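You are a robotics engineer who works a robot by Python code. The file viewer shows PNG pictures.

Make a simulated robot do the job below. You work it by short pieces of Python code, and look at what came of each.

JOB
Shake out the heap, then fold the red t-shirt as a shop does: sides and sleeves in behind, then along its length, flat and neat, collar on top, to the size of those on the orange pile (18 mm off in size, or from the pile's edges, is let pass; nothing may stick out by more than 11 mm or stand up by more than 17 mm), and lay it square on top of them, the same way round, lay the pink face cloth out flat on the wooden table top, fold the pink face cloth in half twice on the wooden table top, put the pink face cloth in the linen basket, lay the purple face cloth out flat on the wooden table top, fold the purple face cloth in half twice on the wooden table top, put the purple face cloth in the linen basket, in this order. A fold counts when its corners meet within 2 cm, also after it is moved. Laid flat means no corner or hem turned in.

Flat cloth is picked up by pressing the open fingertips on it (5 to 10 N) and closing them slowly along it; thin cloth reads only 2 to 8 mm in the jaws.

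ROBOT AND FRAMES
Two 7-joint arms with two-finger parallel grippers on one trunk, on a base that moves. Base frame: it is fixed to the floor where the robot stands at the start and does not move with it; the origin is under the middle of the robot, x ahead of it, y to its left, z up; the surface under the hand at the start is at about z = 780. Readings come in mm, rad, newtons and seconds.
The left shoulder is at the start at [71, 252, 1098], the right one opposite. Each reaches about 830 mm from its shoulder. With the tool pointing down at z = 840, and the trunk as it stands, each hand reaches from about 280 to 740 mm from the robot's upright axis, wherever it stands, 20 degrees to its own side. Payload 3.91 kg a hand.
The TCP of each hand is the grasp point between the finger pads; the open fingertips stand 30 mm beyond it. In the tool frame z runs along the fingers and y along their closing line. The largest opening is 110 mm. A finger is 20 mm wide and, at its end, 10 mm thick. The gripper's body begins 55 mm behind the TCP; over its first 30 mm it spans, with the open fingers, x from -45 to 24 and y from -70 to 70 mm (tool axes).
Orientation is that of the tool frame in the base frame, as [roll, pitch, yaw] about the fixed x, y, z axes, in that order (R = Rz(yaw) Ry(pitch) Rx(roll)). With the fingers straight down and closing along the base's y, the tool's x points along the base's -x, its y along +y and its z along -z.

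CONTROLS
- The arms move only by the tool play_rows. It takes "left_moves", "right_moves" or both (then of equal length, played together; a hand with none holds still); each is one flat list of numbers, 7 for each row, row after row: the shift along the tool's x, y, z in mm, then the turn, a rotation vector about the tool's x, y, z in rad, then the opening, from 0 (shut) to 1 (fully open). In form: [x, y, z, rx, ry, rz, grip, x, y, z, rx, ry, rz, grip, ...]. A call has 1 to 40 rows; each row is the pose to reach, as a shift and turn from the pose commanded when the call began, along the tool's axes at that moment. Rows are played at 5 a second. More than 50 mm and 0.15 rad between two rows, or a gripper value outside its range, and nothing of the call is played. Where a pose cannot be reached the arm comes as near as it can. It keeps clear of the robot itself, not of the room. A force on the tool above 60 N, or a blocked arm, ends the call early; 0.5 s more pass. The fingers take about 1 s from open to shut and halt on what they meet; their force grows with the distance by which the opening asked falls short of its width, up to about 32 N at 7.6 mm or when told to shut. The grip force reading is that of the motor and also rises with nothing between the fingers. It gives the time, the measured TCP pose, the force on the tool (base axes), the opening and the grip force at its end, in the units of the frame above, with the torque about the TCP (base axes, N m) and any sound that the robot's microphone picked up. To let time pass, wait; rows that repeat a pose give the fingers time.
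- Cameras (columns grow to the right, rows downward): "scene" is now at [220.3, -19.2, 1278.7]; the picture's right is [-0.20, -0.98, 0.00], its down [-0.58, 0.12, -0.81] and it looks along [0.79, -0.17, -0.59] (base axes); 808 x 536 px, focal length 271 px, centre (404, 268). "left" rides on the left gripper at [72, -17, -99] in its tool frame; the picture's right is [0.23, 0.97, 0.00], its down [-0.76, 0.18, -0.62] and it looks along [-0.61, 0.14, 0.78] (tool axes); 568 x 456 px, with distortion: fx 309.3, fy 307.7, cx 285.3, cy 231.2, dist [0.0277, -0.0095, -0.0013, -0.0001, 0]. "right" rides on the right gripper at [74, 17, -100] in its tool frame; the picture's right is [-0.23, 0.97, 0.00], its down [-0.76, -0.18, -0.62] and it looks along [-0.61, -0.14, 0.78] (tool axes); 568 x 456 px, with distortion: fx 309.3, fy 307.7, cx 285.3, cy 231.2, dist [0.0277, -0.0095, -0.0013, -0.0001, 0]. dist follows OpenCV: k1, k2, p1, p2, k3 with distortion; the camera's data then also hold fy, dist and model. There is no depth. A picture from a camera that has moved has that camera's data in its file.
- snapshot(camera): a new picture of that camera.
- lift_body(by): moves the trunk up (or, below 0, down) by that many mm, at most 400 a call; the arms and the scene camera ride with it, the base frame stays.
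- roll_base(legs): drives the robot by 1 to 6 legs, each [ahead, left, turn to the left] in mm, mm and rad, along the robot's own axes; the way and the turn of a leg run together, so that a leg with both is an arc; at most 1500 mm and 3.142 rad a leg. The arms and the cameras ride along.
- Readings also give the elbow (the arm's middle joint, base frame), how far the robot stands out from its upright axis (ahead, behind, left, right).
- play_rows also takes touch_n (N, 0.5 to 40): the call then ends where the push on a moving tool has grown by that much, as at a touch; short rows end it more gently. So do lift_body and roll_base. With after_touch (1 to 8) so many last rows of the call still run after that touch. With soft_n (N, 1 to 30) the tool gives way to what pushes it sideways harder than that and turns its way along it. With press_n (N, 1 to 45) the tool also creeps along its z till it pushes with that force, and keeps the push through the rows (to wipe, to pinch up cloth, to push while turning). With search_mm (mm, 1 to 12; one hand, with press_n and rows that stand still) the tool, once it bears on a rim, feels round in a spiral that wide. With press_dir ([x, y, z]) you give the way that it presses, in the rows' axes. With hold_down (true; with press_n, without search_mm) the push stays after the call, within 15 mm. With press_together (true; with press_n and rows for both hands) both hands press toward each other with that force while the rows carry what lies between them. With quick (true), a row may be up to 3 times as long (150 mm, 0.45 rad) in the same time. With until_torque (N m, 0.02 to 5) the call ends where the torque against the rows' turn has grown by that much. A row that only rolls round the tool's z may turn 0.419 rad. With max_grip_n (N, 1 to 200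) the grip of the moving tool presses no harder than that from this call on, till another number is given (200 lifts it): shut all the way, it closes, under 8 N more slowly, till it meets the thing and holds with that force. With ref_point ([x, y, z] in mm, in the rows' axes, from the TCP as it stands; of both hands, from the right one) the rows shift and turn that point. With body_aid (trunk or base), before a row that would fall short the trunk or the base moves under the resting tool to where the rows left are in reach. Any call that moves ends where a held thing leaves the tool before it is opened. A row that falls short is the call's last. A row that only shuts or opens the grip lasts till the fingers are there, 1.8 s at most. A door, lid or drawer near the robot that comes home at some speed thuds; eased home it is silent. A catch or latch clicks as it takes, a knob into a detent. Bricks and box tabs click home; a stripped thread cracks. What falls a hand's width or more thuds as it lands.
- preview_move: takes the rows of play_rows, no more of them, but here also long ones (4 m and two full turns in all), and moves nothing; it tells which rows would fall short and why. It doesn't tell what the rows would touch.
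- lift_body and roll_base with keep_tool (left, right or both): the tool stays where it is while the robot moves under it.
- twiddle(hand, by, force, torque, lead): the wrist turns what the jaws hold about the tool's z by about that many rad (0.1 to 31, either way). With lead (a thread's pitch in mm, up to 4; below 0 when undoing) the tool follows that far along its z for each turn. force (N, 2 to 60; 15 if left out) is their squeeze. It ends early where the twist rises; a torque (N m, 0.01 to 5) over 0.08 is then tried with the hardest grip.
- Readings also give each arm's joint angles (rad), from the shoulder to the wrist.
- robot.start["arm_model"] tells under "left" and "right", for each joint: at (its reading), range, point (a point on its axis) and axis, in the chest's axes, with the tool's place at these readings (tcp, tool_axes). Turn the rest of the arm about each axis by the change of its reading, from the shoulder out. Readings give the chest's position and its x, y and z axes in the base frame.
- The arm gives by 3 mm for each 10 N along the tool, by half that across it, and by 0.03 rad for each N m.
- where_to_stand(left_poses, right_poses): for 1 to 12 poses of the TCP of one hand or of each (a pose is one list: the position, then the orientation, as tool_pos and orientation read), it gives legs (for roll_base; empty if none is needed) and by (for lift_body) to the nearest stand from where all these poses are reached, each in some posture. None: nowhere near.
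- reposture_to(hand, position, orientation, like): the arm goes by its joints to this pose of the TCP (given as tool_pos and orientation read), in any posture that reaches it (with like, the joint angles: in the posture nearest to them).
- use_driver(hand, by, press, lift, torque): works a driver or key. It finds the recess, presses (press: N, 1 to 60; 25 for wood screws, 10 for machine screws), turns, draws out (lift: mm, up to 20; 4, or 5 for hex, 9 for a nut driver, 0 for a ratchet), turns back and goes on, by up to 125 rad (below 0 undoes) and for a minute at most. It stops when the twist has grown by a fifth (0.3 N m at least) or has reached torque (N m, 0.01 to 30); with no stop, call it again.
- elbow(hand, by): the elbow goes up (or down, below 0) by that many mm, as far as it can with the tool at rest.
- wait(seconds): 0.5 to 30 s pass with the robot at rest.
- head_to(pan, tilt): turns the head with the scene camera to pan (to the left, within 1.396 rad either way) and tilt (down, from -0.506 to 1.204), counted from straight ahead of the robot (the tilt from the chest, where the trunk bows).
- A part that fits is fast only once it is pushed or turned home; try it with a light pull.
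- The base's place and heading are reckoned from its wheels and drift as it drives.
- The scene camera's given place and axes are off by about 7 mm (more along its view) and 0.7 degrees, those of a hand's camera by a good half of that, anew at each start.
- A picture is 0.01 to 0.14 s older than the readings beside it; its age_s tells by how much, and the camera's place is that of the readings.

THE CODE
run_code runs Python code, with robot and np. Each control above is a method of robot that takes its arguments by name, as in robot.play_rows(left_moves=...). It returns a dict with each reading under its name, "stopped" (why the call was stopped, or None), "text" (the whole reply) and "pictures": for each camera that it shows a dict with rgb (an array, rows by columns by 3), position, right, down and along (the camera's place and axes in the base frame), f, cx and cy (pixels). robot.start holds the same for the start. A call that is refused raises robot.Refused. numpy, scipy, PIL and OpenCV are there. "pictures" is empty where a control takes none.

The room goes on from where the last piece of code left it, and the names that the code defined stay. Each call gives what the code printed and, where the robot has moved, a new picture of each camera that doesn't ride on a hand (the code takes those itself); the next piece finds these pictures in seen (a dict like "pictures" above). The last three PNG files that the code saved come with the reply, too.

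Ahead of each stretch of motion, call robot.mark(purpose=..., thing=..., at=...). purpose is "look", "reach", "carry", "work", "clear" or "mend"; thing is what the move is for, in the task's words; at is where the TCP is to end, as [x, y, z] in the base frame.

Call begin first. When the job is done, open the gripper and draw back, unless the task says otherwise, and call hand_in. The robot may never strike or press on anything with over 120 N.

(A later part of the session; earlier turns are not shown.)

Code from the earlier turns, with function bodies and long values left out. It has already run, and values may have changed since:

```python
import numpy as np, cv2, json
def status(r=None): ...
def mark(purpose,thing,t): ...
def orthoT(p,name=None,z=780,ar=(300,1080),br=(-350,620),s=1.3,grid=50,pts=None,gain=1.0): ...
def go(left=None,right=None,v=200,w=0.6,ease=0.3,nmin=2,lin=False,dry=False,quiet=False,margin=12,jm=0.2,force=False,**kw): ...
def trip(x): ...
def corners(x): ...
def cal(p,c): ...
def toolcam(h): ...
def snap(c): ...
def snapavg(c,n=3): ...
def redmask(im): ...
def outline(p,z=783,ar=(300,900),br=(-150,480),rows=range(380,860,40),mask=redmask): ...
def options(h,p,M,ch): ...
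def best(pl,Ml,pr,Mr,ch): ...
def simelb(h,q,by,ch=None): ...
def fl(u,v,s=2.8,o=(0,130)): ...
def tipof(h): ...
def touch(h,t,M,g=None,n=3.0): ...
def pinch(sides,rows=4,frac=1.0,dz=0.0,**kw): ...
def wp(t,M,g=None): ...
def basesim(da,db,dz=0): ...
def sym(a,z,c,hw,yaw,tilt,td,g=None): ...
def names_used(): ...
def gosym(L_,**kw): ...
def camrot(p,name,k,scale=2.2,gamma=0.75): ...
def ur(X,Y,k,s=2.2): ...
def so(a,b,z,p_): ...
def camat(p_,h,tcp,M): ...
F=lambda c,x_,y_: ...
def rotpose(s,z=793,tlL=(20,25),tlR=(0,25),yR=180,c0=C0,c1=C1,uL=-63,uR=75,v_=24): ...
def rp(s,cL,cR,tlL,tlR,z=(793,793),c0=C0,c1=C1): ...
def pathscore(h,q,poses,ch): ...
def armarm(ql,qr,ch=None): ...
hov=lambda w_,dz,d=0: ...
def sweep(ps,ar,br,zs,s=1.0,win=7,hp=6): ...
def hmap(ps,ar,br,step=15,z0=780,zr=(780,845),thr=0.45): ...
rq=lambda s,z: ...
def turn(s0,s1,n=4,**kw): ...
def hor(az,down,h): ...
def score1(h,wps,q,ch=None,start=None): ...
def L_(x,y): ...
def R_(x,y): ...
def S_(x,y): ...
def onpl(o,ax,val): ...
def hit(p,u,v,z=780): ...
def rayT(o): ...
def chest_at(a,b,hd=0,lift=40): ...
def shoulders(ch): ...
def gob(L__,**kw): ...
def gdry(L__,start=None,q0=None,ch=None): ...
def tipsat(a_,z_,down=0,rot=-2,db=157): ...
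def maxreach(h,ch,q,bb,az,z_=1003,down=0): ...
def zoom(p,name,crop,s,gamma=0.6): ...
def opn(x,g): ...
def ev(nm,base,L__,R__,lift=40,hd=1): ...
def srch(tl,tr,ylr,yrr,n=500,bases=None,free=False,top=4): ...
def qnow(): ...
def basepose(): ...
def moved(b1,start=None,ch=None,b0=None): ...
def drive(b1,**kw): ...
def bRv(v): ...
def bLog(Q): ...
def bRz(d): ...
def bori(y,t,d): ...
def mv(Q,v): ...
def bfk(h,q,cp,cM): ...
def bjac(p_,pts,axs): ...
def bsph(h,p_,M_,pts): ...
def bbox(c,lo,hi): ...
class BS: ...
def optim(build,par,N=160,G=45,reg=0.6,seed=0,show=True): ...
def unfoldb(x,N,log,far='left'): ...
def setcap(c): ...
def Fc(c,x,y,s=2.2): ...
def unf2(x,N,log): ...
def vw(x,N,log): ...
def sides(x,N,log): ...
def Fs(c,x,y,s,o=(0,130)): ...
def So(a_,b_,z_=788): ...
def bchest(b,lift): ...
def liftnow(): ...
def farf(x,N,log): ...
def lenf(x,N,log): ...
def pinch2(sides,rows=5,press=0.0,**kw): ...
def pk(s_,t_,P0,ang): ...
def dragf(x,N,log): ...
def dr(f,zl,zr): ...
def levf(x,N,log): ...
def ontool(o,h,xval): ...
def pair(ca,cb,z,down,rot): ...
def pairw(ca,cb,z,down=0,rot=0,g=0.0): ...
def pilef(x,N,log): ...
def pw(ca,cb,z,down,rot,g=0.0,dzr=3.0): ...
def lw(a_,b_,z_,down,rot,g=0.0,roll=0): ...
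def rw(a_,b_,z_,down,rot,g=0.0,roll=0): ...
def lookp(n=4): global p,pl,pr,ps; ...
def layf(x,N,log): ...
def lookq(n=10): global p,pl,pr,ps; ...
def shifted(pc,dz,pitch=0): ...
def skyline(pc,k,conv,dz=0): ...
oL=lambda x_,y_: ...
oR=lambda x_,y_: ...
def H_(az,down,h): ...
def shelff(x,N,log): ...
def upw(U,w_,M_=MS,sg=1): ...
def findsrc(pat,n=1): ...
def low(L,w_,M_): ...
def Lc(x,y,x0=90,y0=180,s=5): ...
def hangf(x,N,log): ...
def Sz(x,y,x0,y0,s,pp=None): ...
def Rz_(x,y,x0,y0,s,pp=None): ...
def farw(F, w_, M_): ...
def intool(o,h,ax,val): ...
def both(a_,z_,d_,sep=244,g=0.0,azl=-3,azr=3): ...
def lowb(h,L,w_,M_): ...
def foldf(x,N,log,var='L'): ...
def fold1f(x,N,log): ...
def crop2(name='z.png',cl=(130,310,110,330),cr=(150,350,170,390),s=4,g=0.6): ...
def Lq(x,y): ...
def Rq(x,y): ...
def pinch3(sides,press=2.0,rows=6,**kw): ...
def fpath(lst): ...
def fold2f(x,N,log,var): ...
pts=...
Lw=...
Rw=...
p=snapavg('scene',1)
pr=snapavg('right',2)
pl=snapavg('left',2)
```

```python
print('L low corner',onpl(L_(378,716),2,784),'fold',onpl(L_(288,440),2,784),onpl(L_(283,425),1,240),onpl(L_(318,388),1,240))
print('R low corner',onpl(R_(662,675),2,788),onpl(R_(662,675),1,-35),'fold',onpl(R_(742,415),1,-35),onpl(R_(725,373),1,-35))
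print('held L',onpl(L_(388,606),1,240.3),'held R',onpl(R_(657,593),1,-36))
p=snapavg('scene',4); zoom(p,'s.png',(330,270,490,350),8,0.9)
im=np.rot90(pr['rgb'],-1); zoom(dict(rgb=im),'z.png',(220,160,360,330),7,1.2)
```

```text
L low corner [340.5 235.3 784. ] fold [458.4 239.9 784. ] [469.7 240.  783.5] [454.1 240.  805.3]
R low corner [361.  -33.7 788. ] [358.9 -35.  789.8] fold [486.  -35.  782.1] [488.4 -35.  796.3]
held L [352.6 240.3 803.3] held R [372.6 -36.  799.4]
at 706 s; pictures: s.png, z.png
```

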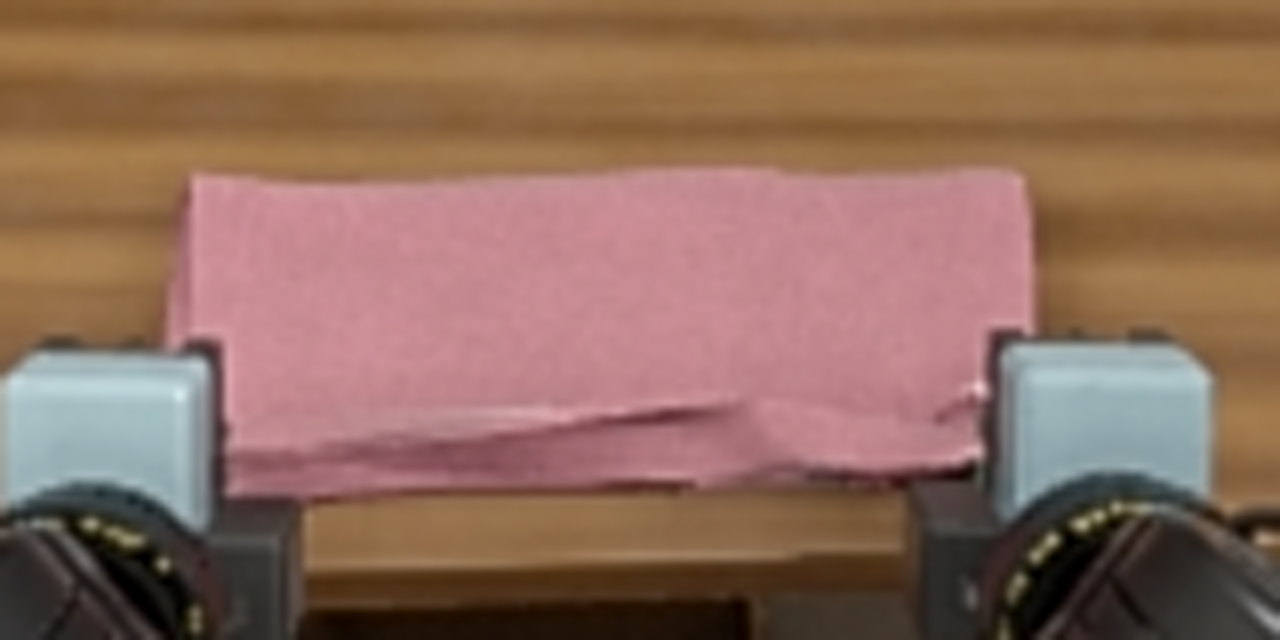

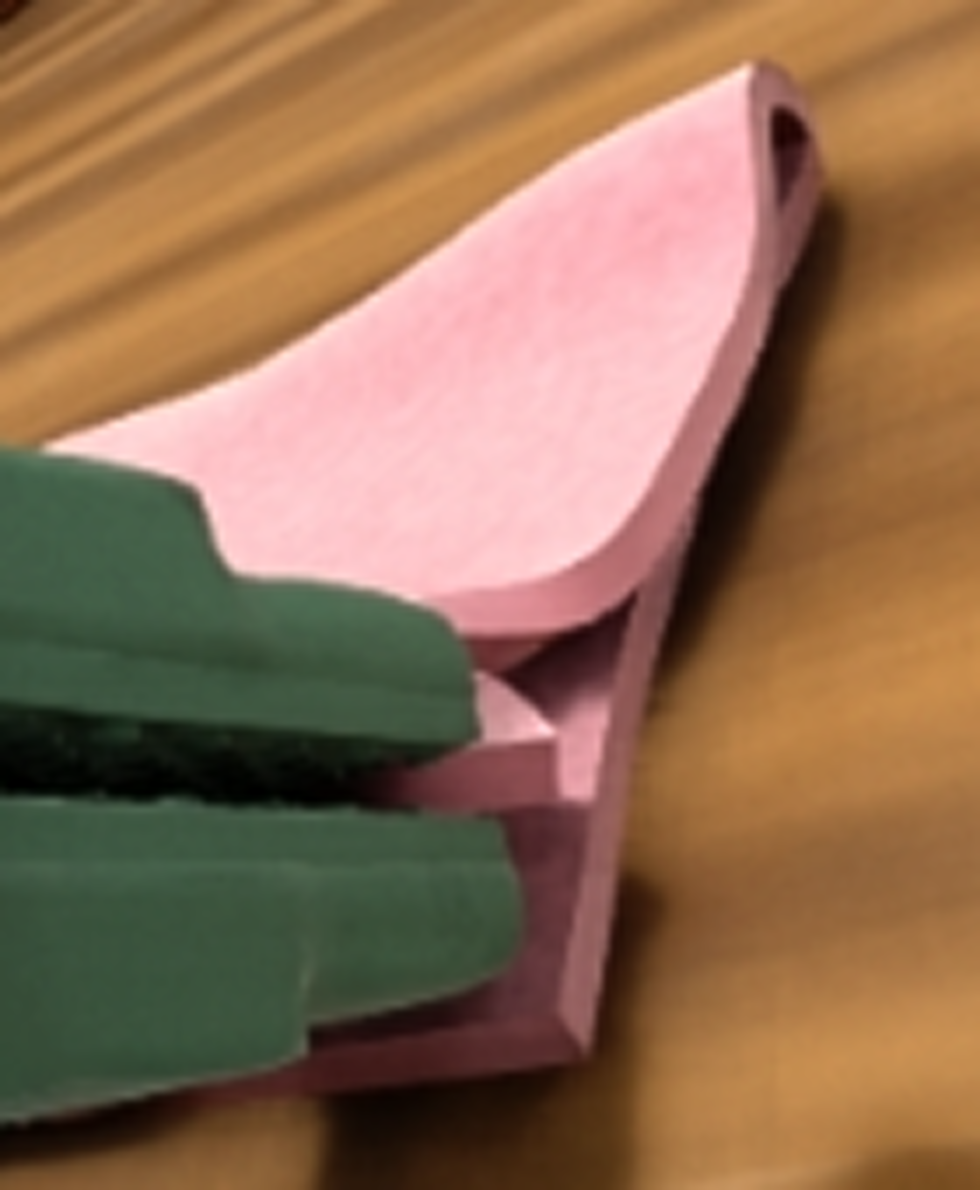

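```python
mark('work','pink face cloth',(329,228,821))
go(left=[wp((360,227,803),hor(0,41,'left'),0.0),wp((351,228.5,802),hor(0,40,'left'),0.0)],right=[wp((369,-21,803),hor(0,41,'right'),0.0),wp((360,-22.5,802),hor(0,40,'right'),0.0)],v=40,quiet=True); status()
p=snapavg('scene',2); pr=snapavg('right',2); pl=snapavg('left',2)
zoom(p,'s.png',(330,270,490,350),8,0.9); camrot(pl,'l.png',1,2.2,0.9); camrot(pr,'r.png',-1,2.2,0.9)
```

```text
left joints allow a turn about the tool's z of: [3.84, -1.396]|right joints allow a turn about the tool's z of: [1.745, -3.84]|stops so far: 6
t 707.5 stopped None
  left [328.3 227.9 821.3] z [ 0.76 -0.   -0.65] y [0.65 0.   0.76] w 2.5 gf 32.1 F [ 0.9 -3.5  0.5] elb [-20. 454. 886.] q [ 0.56  0.34 -0.78  1.96 -0.25 -1.27 -0.69]
  right [337.8 -21.7 821.7] z [ 0.76  0.01 -0.65] y [-0.65  0.   -0.76] w 3.0 gf 31.7 F [ 0.2  1.8 -0.2] elb [   5. -263.  902.] q [ 0.63  0.44 -0.85  1.97 -0.19 -1.27 -0.59]
at 707 s; pictures: scene, s.png, l.png, r.png
```

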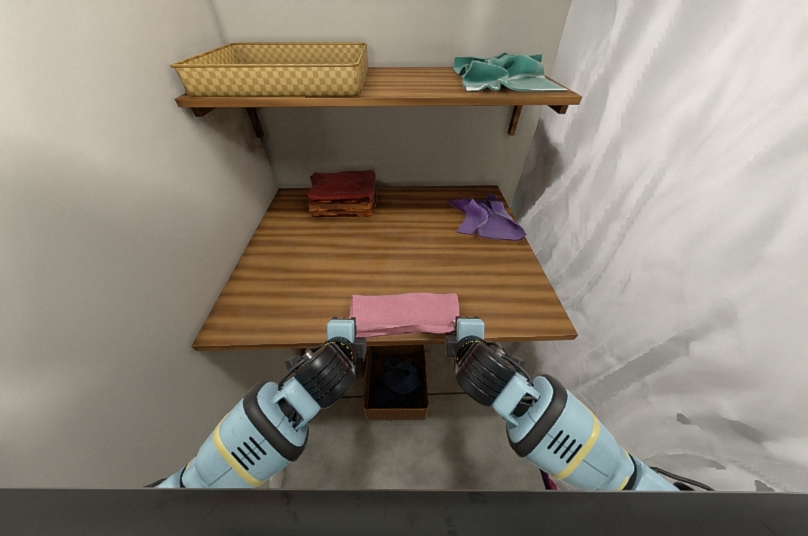

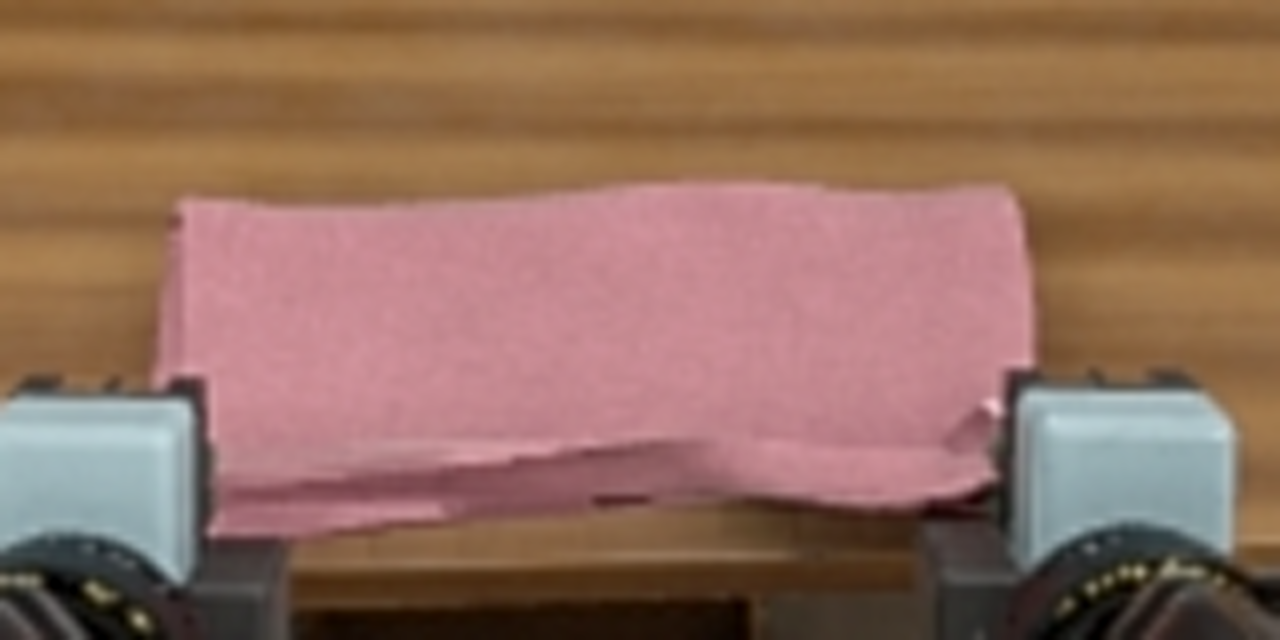

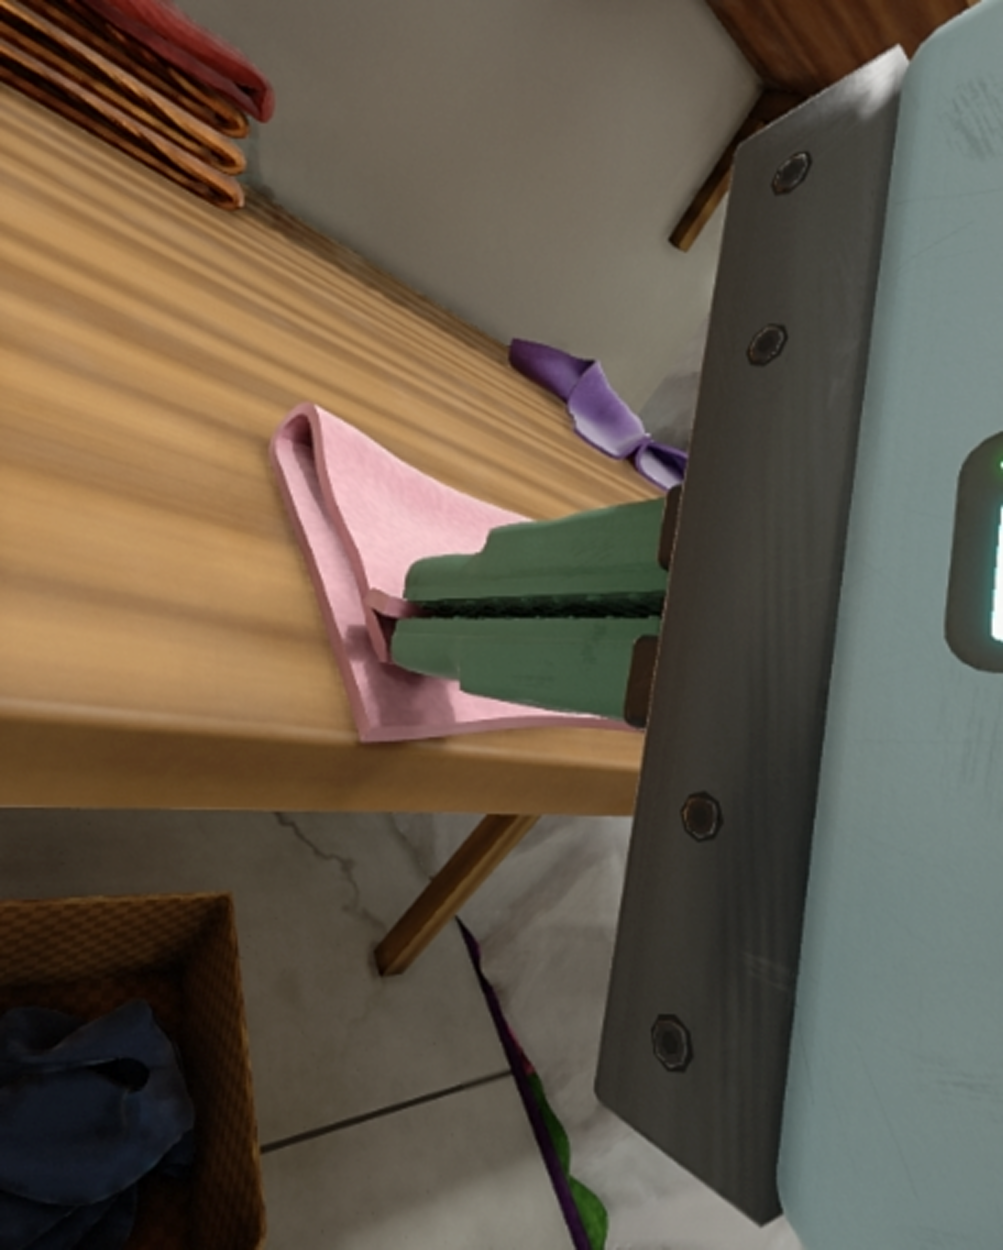

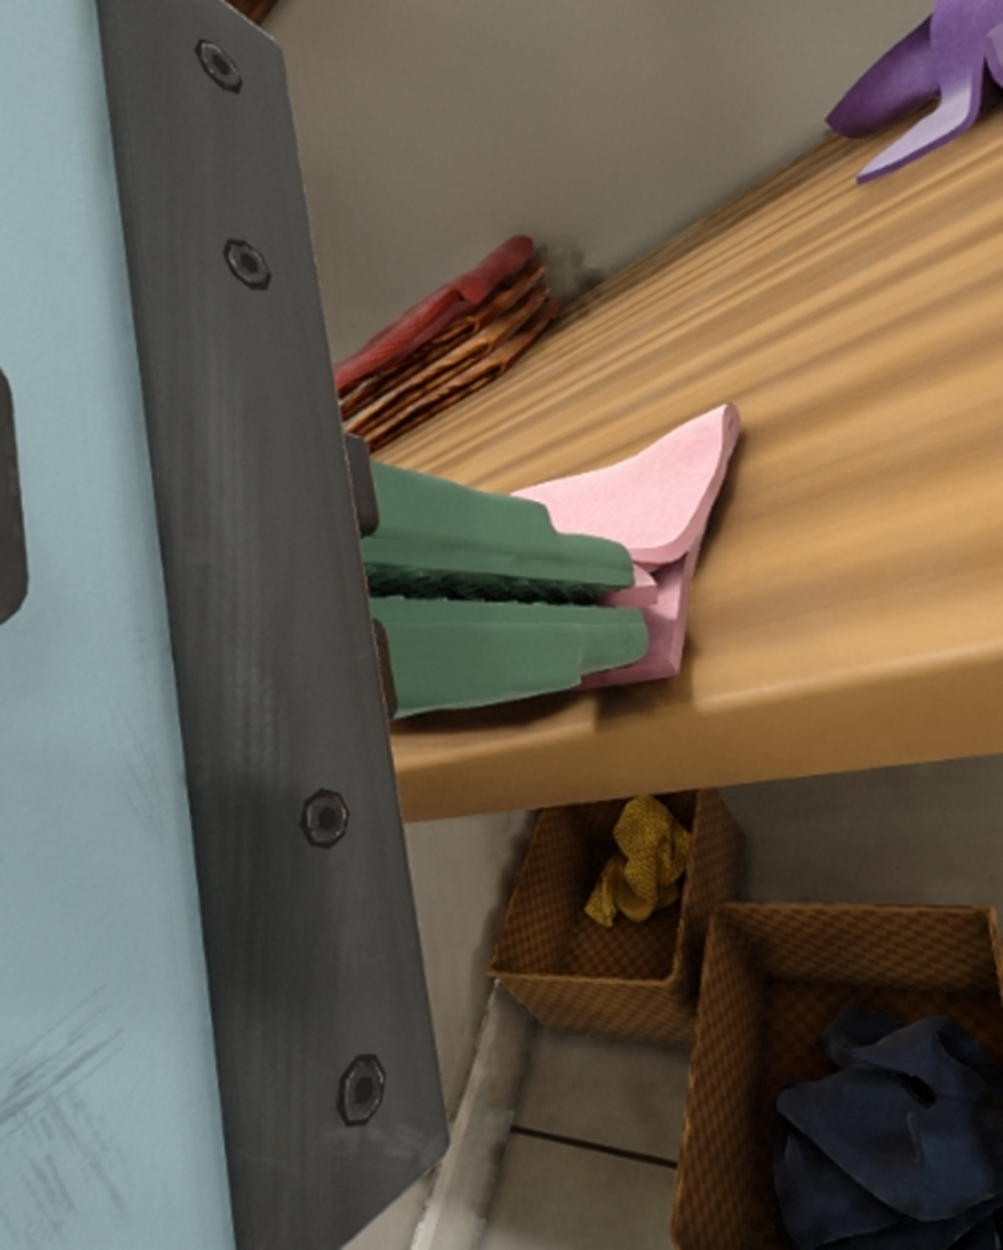

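```python
mark('work','pink face cloth',(315,228,828))
go(left=[wp((350,228,816),hor(0,39,'left'),0.0),wp((337,228,811),hor(0,36,'left'),0.0)],right=[wp((359,-22,816),hor(0,39,'right'),0.0),wp((349,-22,811),hor(0,36,'right'),0.0)],v=40,quiet=True); status()
p=snapavg('scene',2); pr=snapavg('right',2); pl=snapavg('left',2)
zoom(p,'s.png',(330,270,490,350),8,0.9); camrot(pl,'l.png',1,2.2,0.9); camrot(pr,'r.png',-1,2.2,0.9)
```

```text
left joints allow a turn about the tool's z of: [3.84, -1.396]|right joints allow a turn about the tool's z of: [1.745, -3.84]|stops so far: 6
t 709.7 stopped None
  left [313.5 227.7 828.1] z [ 0.81  0.   -0.59] y [0.59 0.   0.81] w 2.5 gf 32.4 F [ 0.2 -3.2  0.4] elb [-37. 459. 883.] q [ 0.51  0.36 -0.81  2.02 -0.36 -1.24 -0.65]
  right [325.4 -21.5 828.7] z [ 0.81  0.   -0.59] y [-0.59  0.   -0.81] w 3.0 gf 31.8 F [ 0.3  1.6 -0.7] elb [ -11. -268.  900.] q [ 0.59  0.46 -0.87  2.02 -0.3  -1.25 -0.55]
at 710 s; pictures: scene, s.png, l.png, r.png
```

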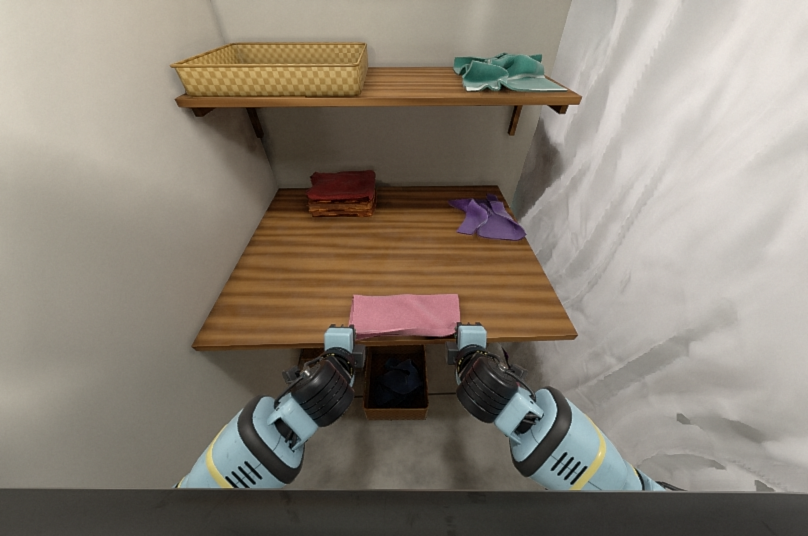

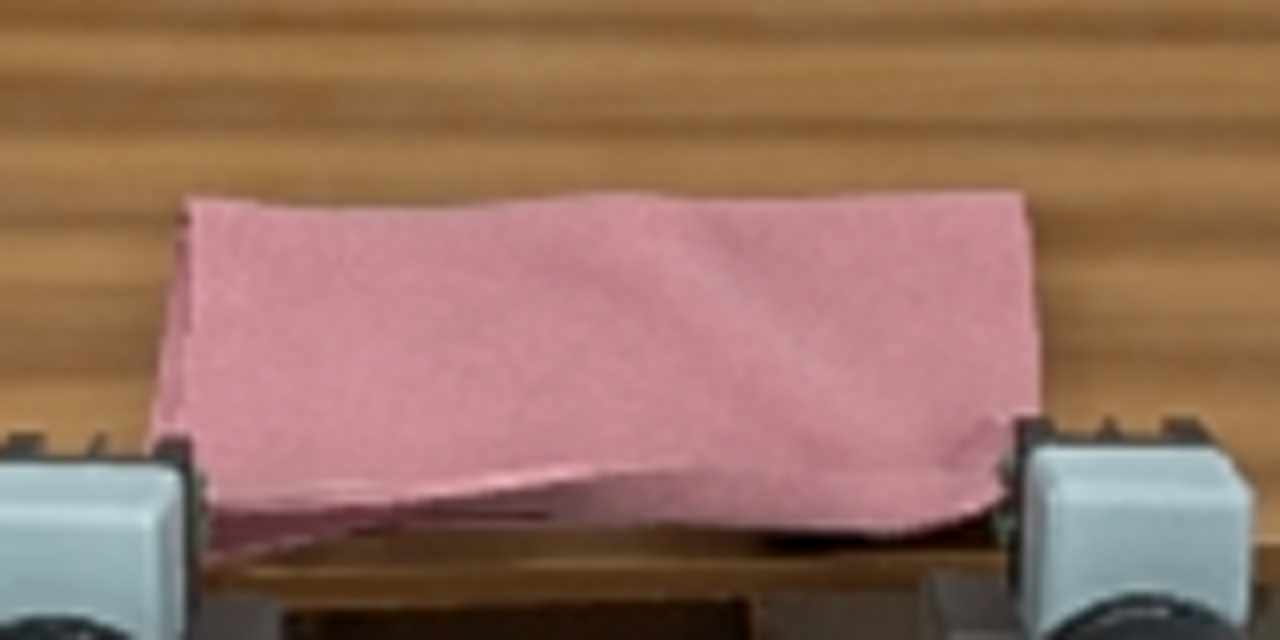

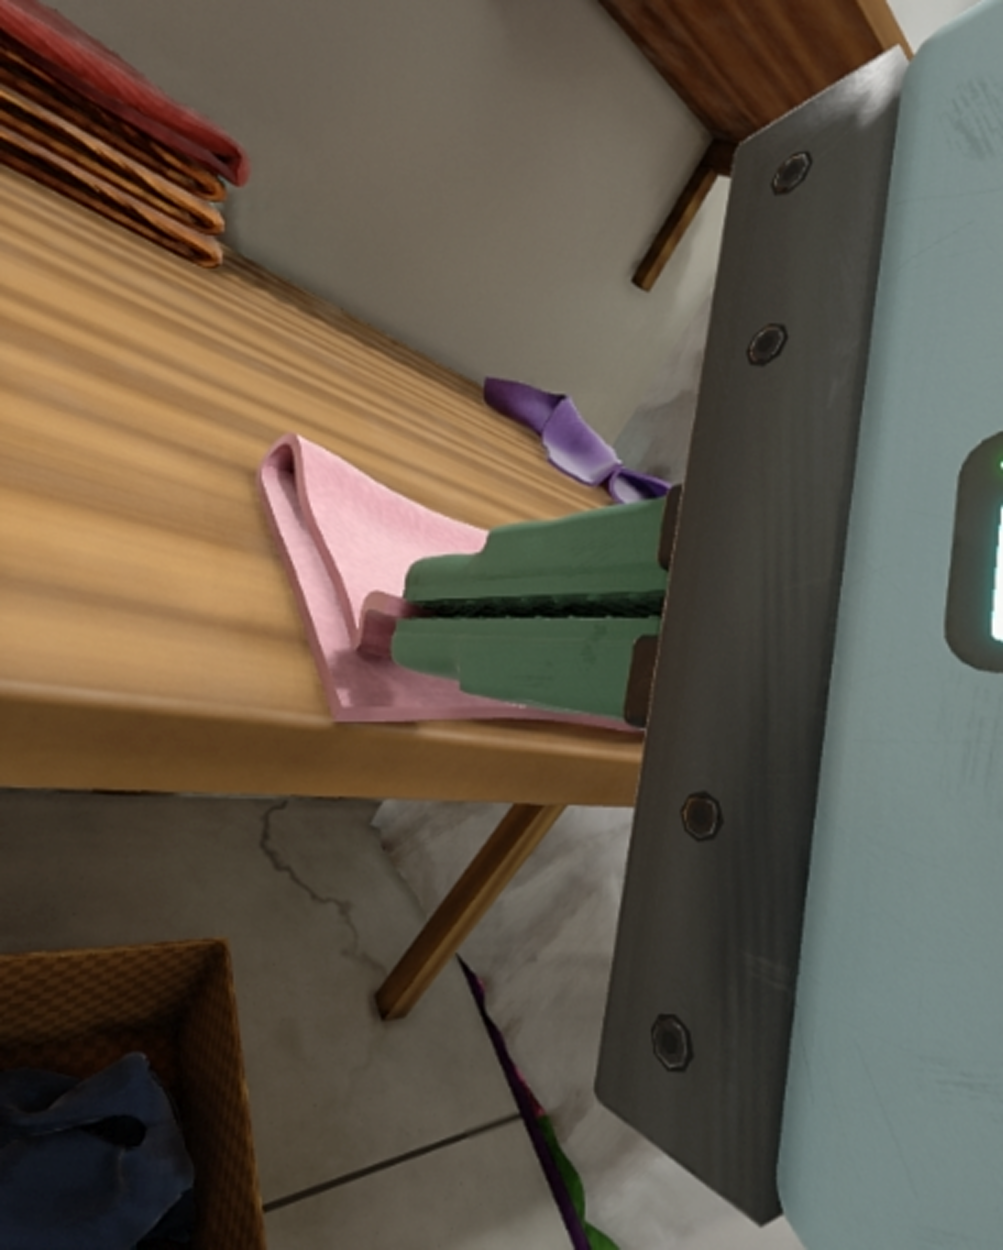

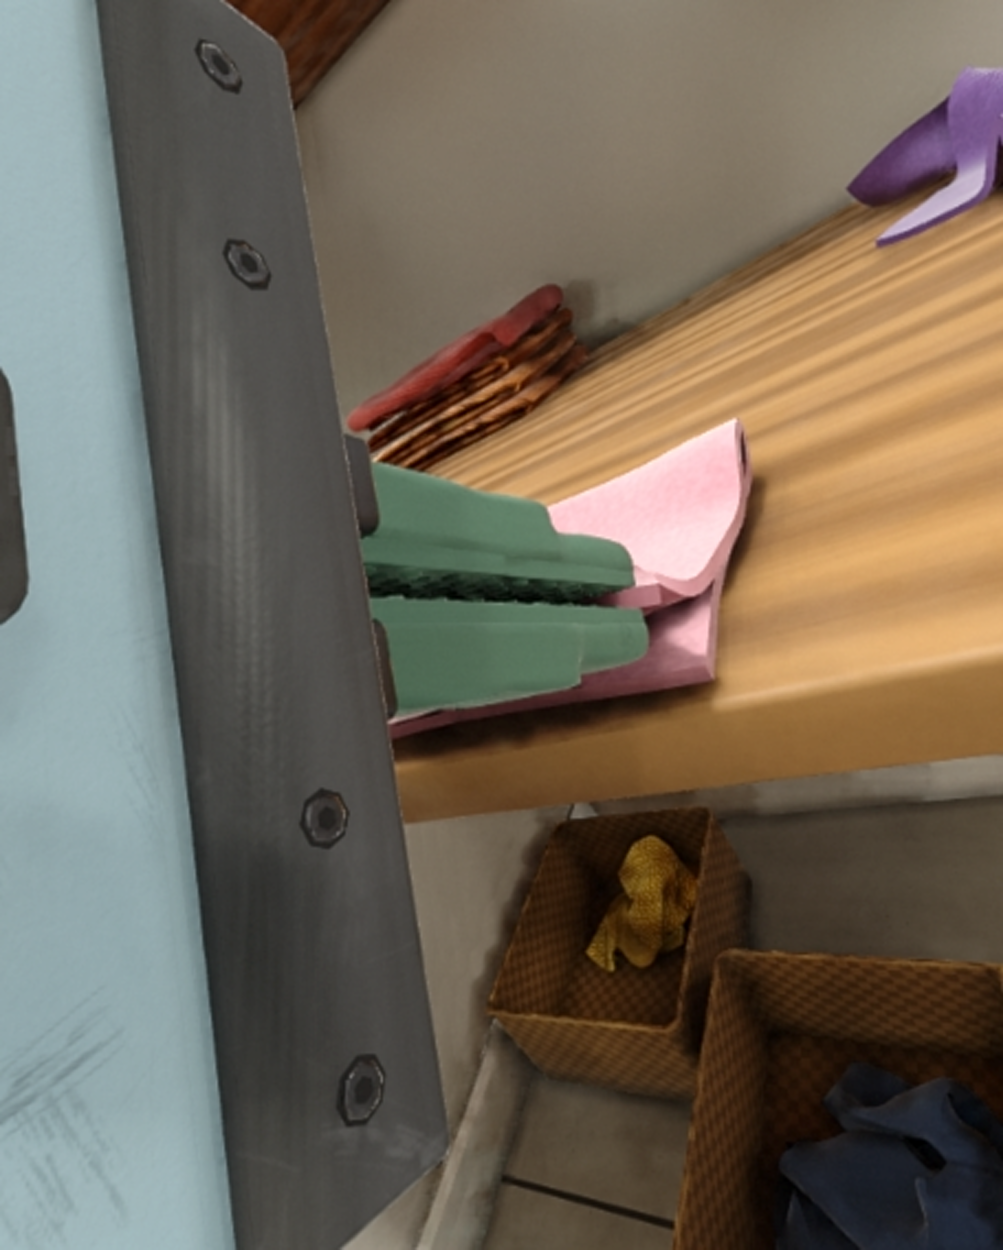

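```python
print('v4 L',onpl(L_(262,480),2,783),'near L',onpl(L_(337,708),2,784),'v4 R',onpl(R_(748,480),2,787),'near R',onpl(R_(710,670),2,789))
mark('mend','pink face cloth',(410,228,875))
Lw=[wp((375,228,848),hor(0,42,'left'),0.0),wp((418,228,872),hor(0,50,'left'),0.0),wp((432,228,866),hor(0,50,'left'),0.0),wp((430,228,852),hor(0,48,'left'),0.0)]
Rw=[wp((390,-22,848),hor(0,42,'right'),0.0),wp((436,-22,872),hor(0,50,'right'),0.0),wp((450,-22,866),hor(0,50,'right'),0.0),wp((448,-22,852),hor(0,48,'right'),0.0)]
go(left=Lw,right=Rw,v=90,quiet=True); status()
p=snapavg('scene',2); pr=snapavg('right',2); pl=snapavg('left',2)
zoom(p,'s.png',(330,260,490,350),8,0.9); camrot(pl,'l.png',1,2.2,0.9); camrot(pr,'r.png',-1,2.2,0.9)
```

```text
v4 L [456.1 237.8 783. ] near L [331.9 237.9 784. ] v4 R [461.1 -31.5 787. ] near R [353.9 -38.5 789. ]
left joints allow a turn about the tool's z of: [3.665, -1.396]|right joints allow a turn about the tool's z of: [1.92, -3.665]|stops so far: 6
t 712.2 stopped None
  left [410.3 227.8 874.4] z [ 0.67 -0.   -0.74] y [ 0.74 -0.    0.67] w 2.5 gf 32.3 F [ 0.5 -2.8  0.3] elb [ 64. 423. 915.] q [ 0.83  0.24 -0.68  1.78  0.02 -1.43 -0.86]
  right [429.1 -21.4 874.4] z [ 0.67  0.01 -0.74] y [-0.74  0.   -0.67] w 3.0 gf 32.4 F [ 0.1  1.1 -0.4] elb [  88. -230.  935.] q [ 0.92  0.33 -0.75  1.74  0.12 -1.39 -0.79]
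at 712 s; pictures: scene, s.png, l.png, r.png
```

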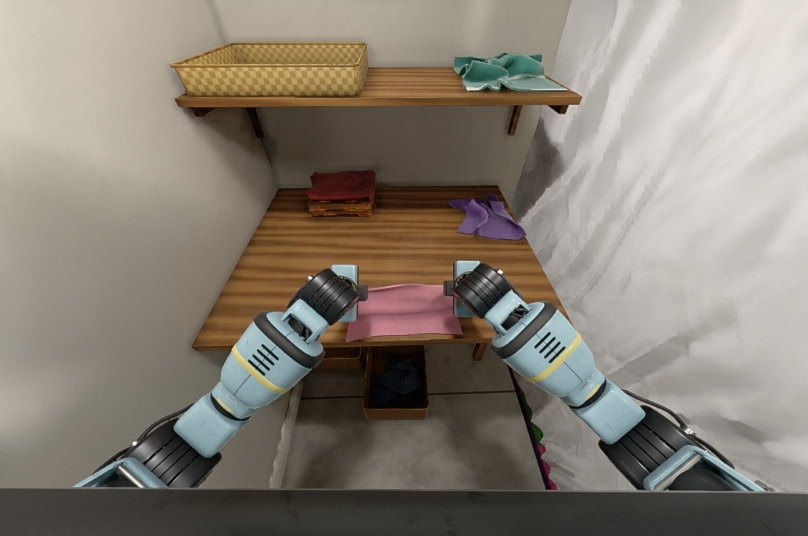

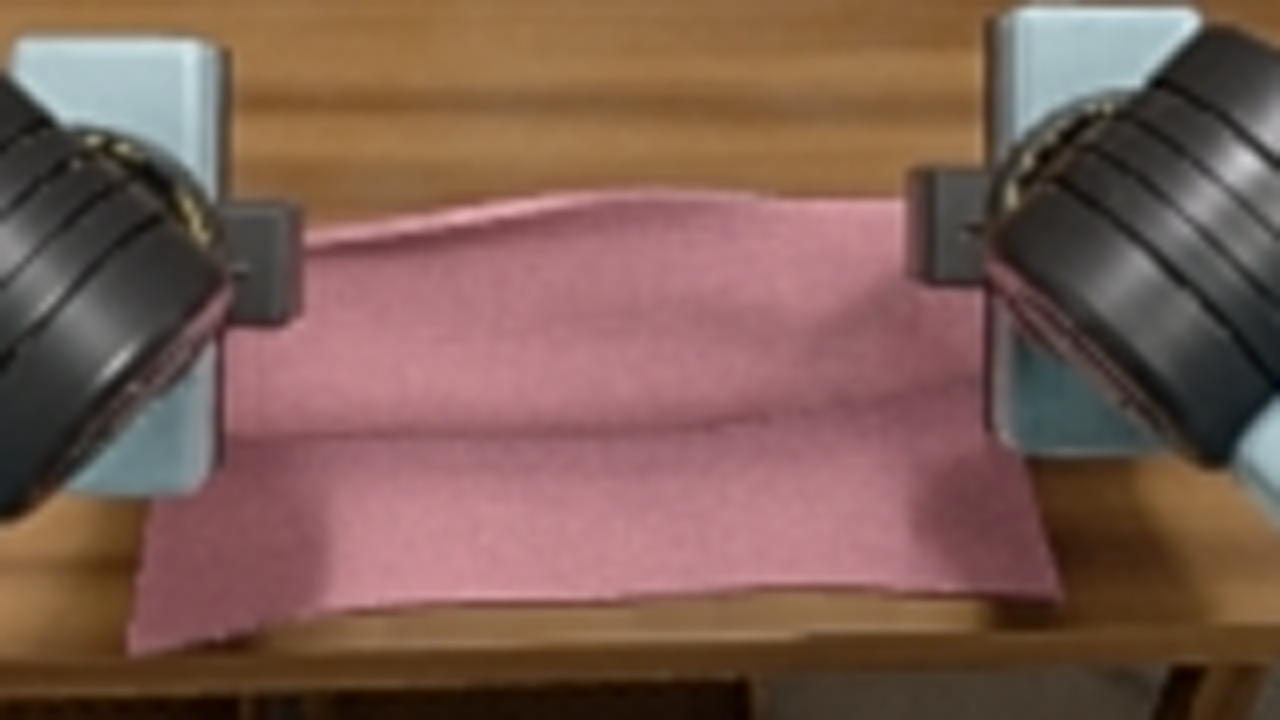

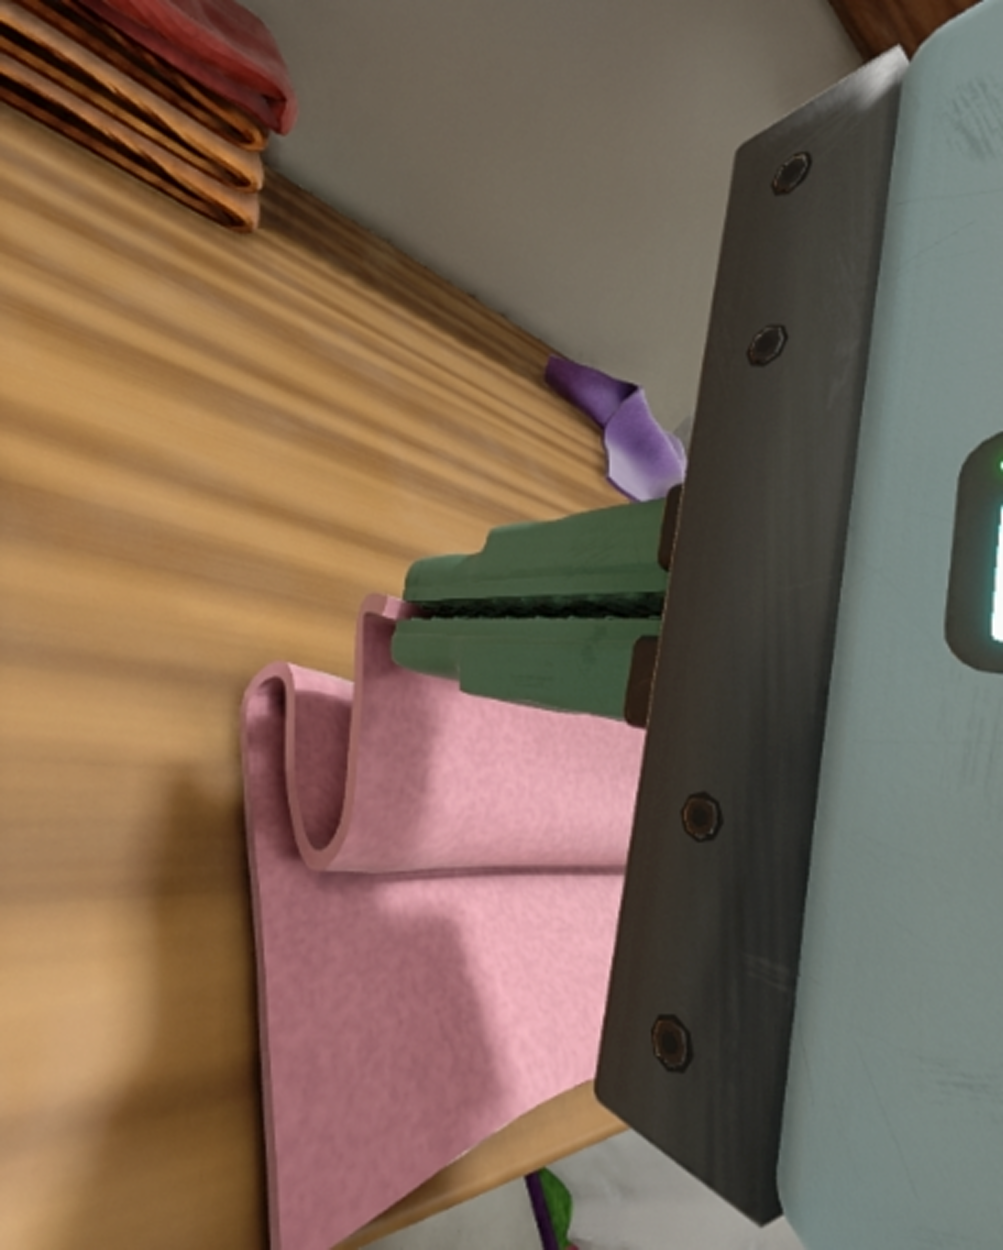

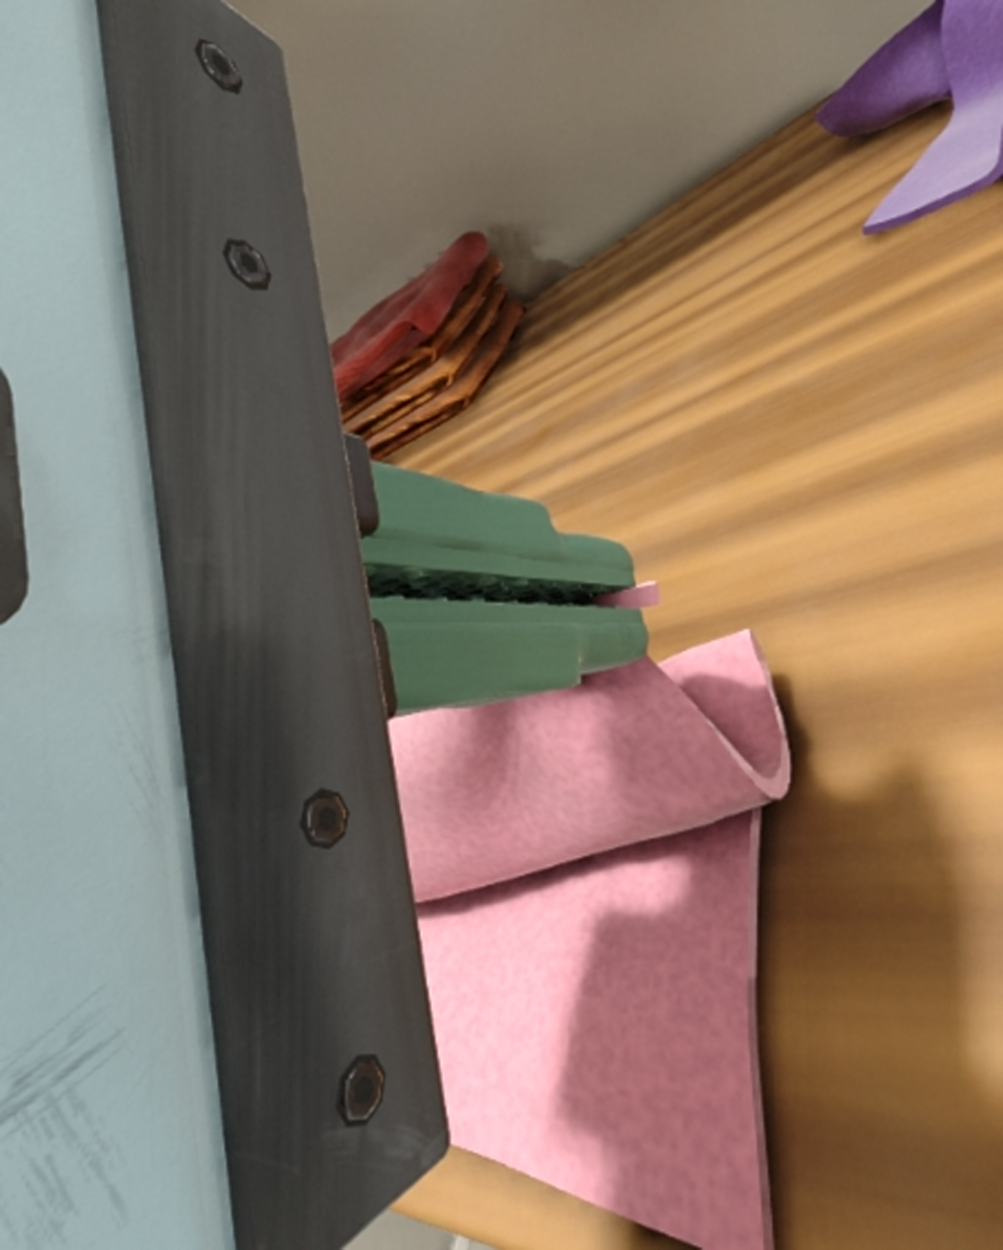

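```python
pts=[(277,1245),(262,950),(249,790),(245,715),(256,685),(282,668),(292,690),(291,750),(303,830),(320,868),(345,825),(356,700),(363,612),(374,600),(388,605)]
X=np.array([onpl(L_(*q_),1,238) for q_ in pts]); print(X[:,[0,2]].round().tolist(),np.cumsum(np.linalg.norm(np.diff(X,axis=0),axis=1)).round())
print([onpl(L_(*q_),2,782) for q_ in pts[:4]])
pts=[(765,1240),(752,1000),(755,815),(748,632),(775,700),(786,765),(775,797),(730,750),(680,685),(655,595)]
print([onpl(R_(*q_),2,785) for q_ in pts[:3]]); print([onpl(R_(*q_),1,-38)[[0,2]].round().tolist() for q_ in pts[3:]])
orthoT(p,'o.png',z=784,ar=(300,600),br=(-120,340),s=2.2);None
```

```text
[[334.0, 780.0], [385.0, 779.0], [429.0, 776.0], [455.0, 775.0], [459.0, 784.0], [452.0, 801.0], [441.0, 806.0], [425.0, 802.0], [402.0, 804.0], [390.0, 810.0], [392.0, 822.0], [416.0, 834.0], [435.0, 843.0], [434.0, 848.0], [428.0, 853.0]] [ 52.  96. 121. 131. 150. 162. 178. 202. 215. 228. 254. 275. 280. 287.]
[array([333.5, 239. , 782. ]), array([384.3, 239.2, 782. ]), array([425.1, 240.6, 782. ]), array([449.4, 240.8, 782. ])]
[array([361.7, -34.8, 785. ]), array([398.5, -31.1, 785. ]), array([440.5, -30. , 785. ])]
[[475.0, 813.0], [467.0, 795.0], [453.0, 787.0], [440.0, 793.0], [437.0, 817.0], [436.0, 840.0], [448.0, 854.0]]
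at 712 s; pictures: o.png
```

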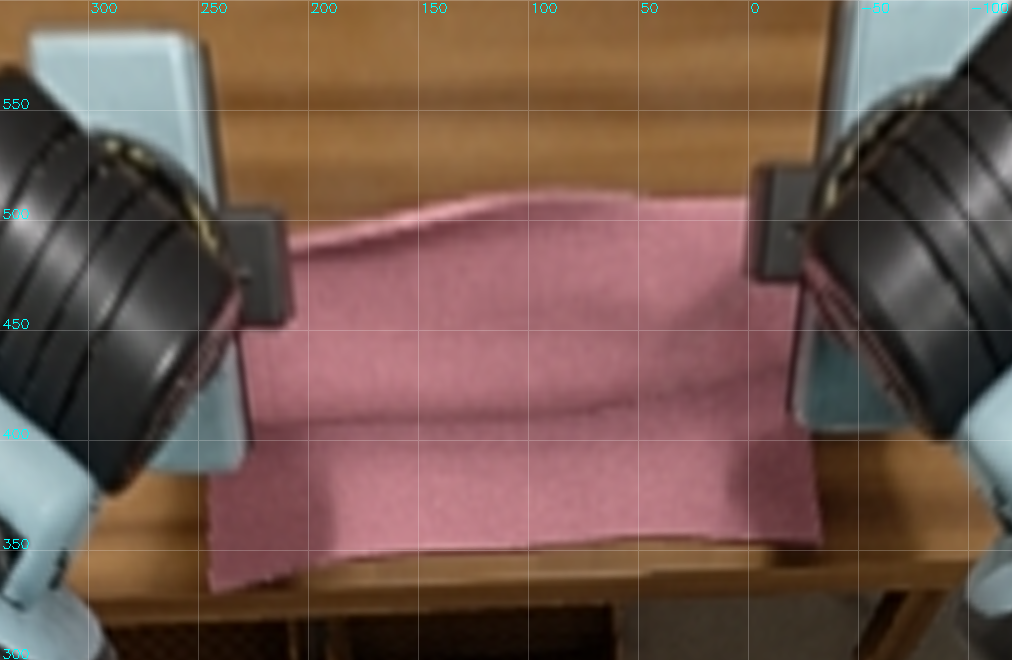

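```python
mark('work','pink face cloth',(320,230,824))
Lw=[wp((400,229,846),hor(0,44,'left'),0.0),wp((370,230,836),hor(0,38,'left'),0.0),wp((350,230,819),hor(0,34,'left'),0.0),wp((342,230,807),hor(0,32,'left'),0.0)]
Rw=[wp((420,-21,846),hor(0,44,'right'),0.0),wp((390,-20,836),hor(0,38,'right'),0.0),wp((369,-19.5,819),hor(0,34,'right'),0.0),wp((360,-19.5,807),hor(0,32,'right'),0.0)]
go(left=Lw,right=Rw,v=70,quiet=True); status()
p=snapavg('scene',2); pr=snapavg('right',2); pl=snapavg('left',2)
zoom(p,'s.png',(330,270,490,350),8,0.9); camrot(pl,'l.png',1,2.2,0.9); camrot(pr,'r.png',-1,2.2,0.9)
```

```text
left joints allow a turn about the tool's z of: [3.84, -1.396]|right joints allow a turn about the tool's z of: [1.745, -3.84]|stops so far: 6
t 714.8 stopped None
  left [317.4 230.5 823. ] z [ 0.85 -0.01 -0.53] y [0.53 0.   0.85] w 2.5 gf 31.9 F [ 0.6 -3.4  1.5] elb [-45. 461. 882.] q [ 0.48  0.36 -0.8   1.99 -0.44 -1.15 -0.61]
  right [335.  -19.  822.6] z [ 0.85 -0.   -0.53] y [-0.53  0.   -0.85] w 3.0 gf 31.8 F [ 0.2  1.5 -0.8] elb [ -14. -262.  896.] q [ 0.57  0.44 -0.86  1.96 -0.39 -1.18 -0.51]
at 715 s; pictures: scene, s.png, l.png, r.png
```

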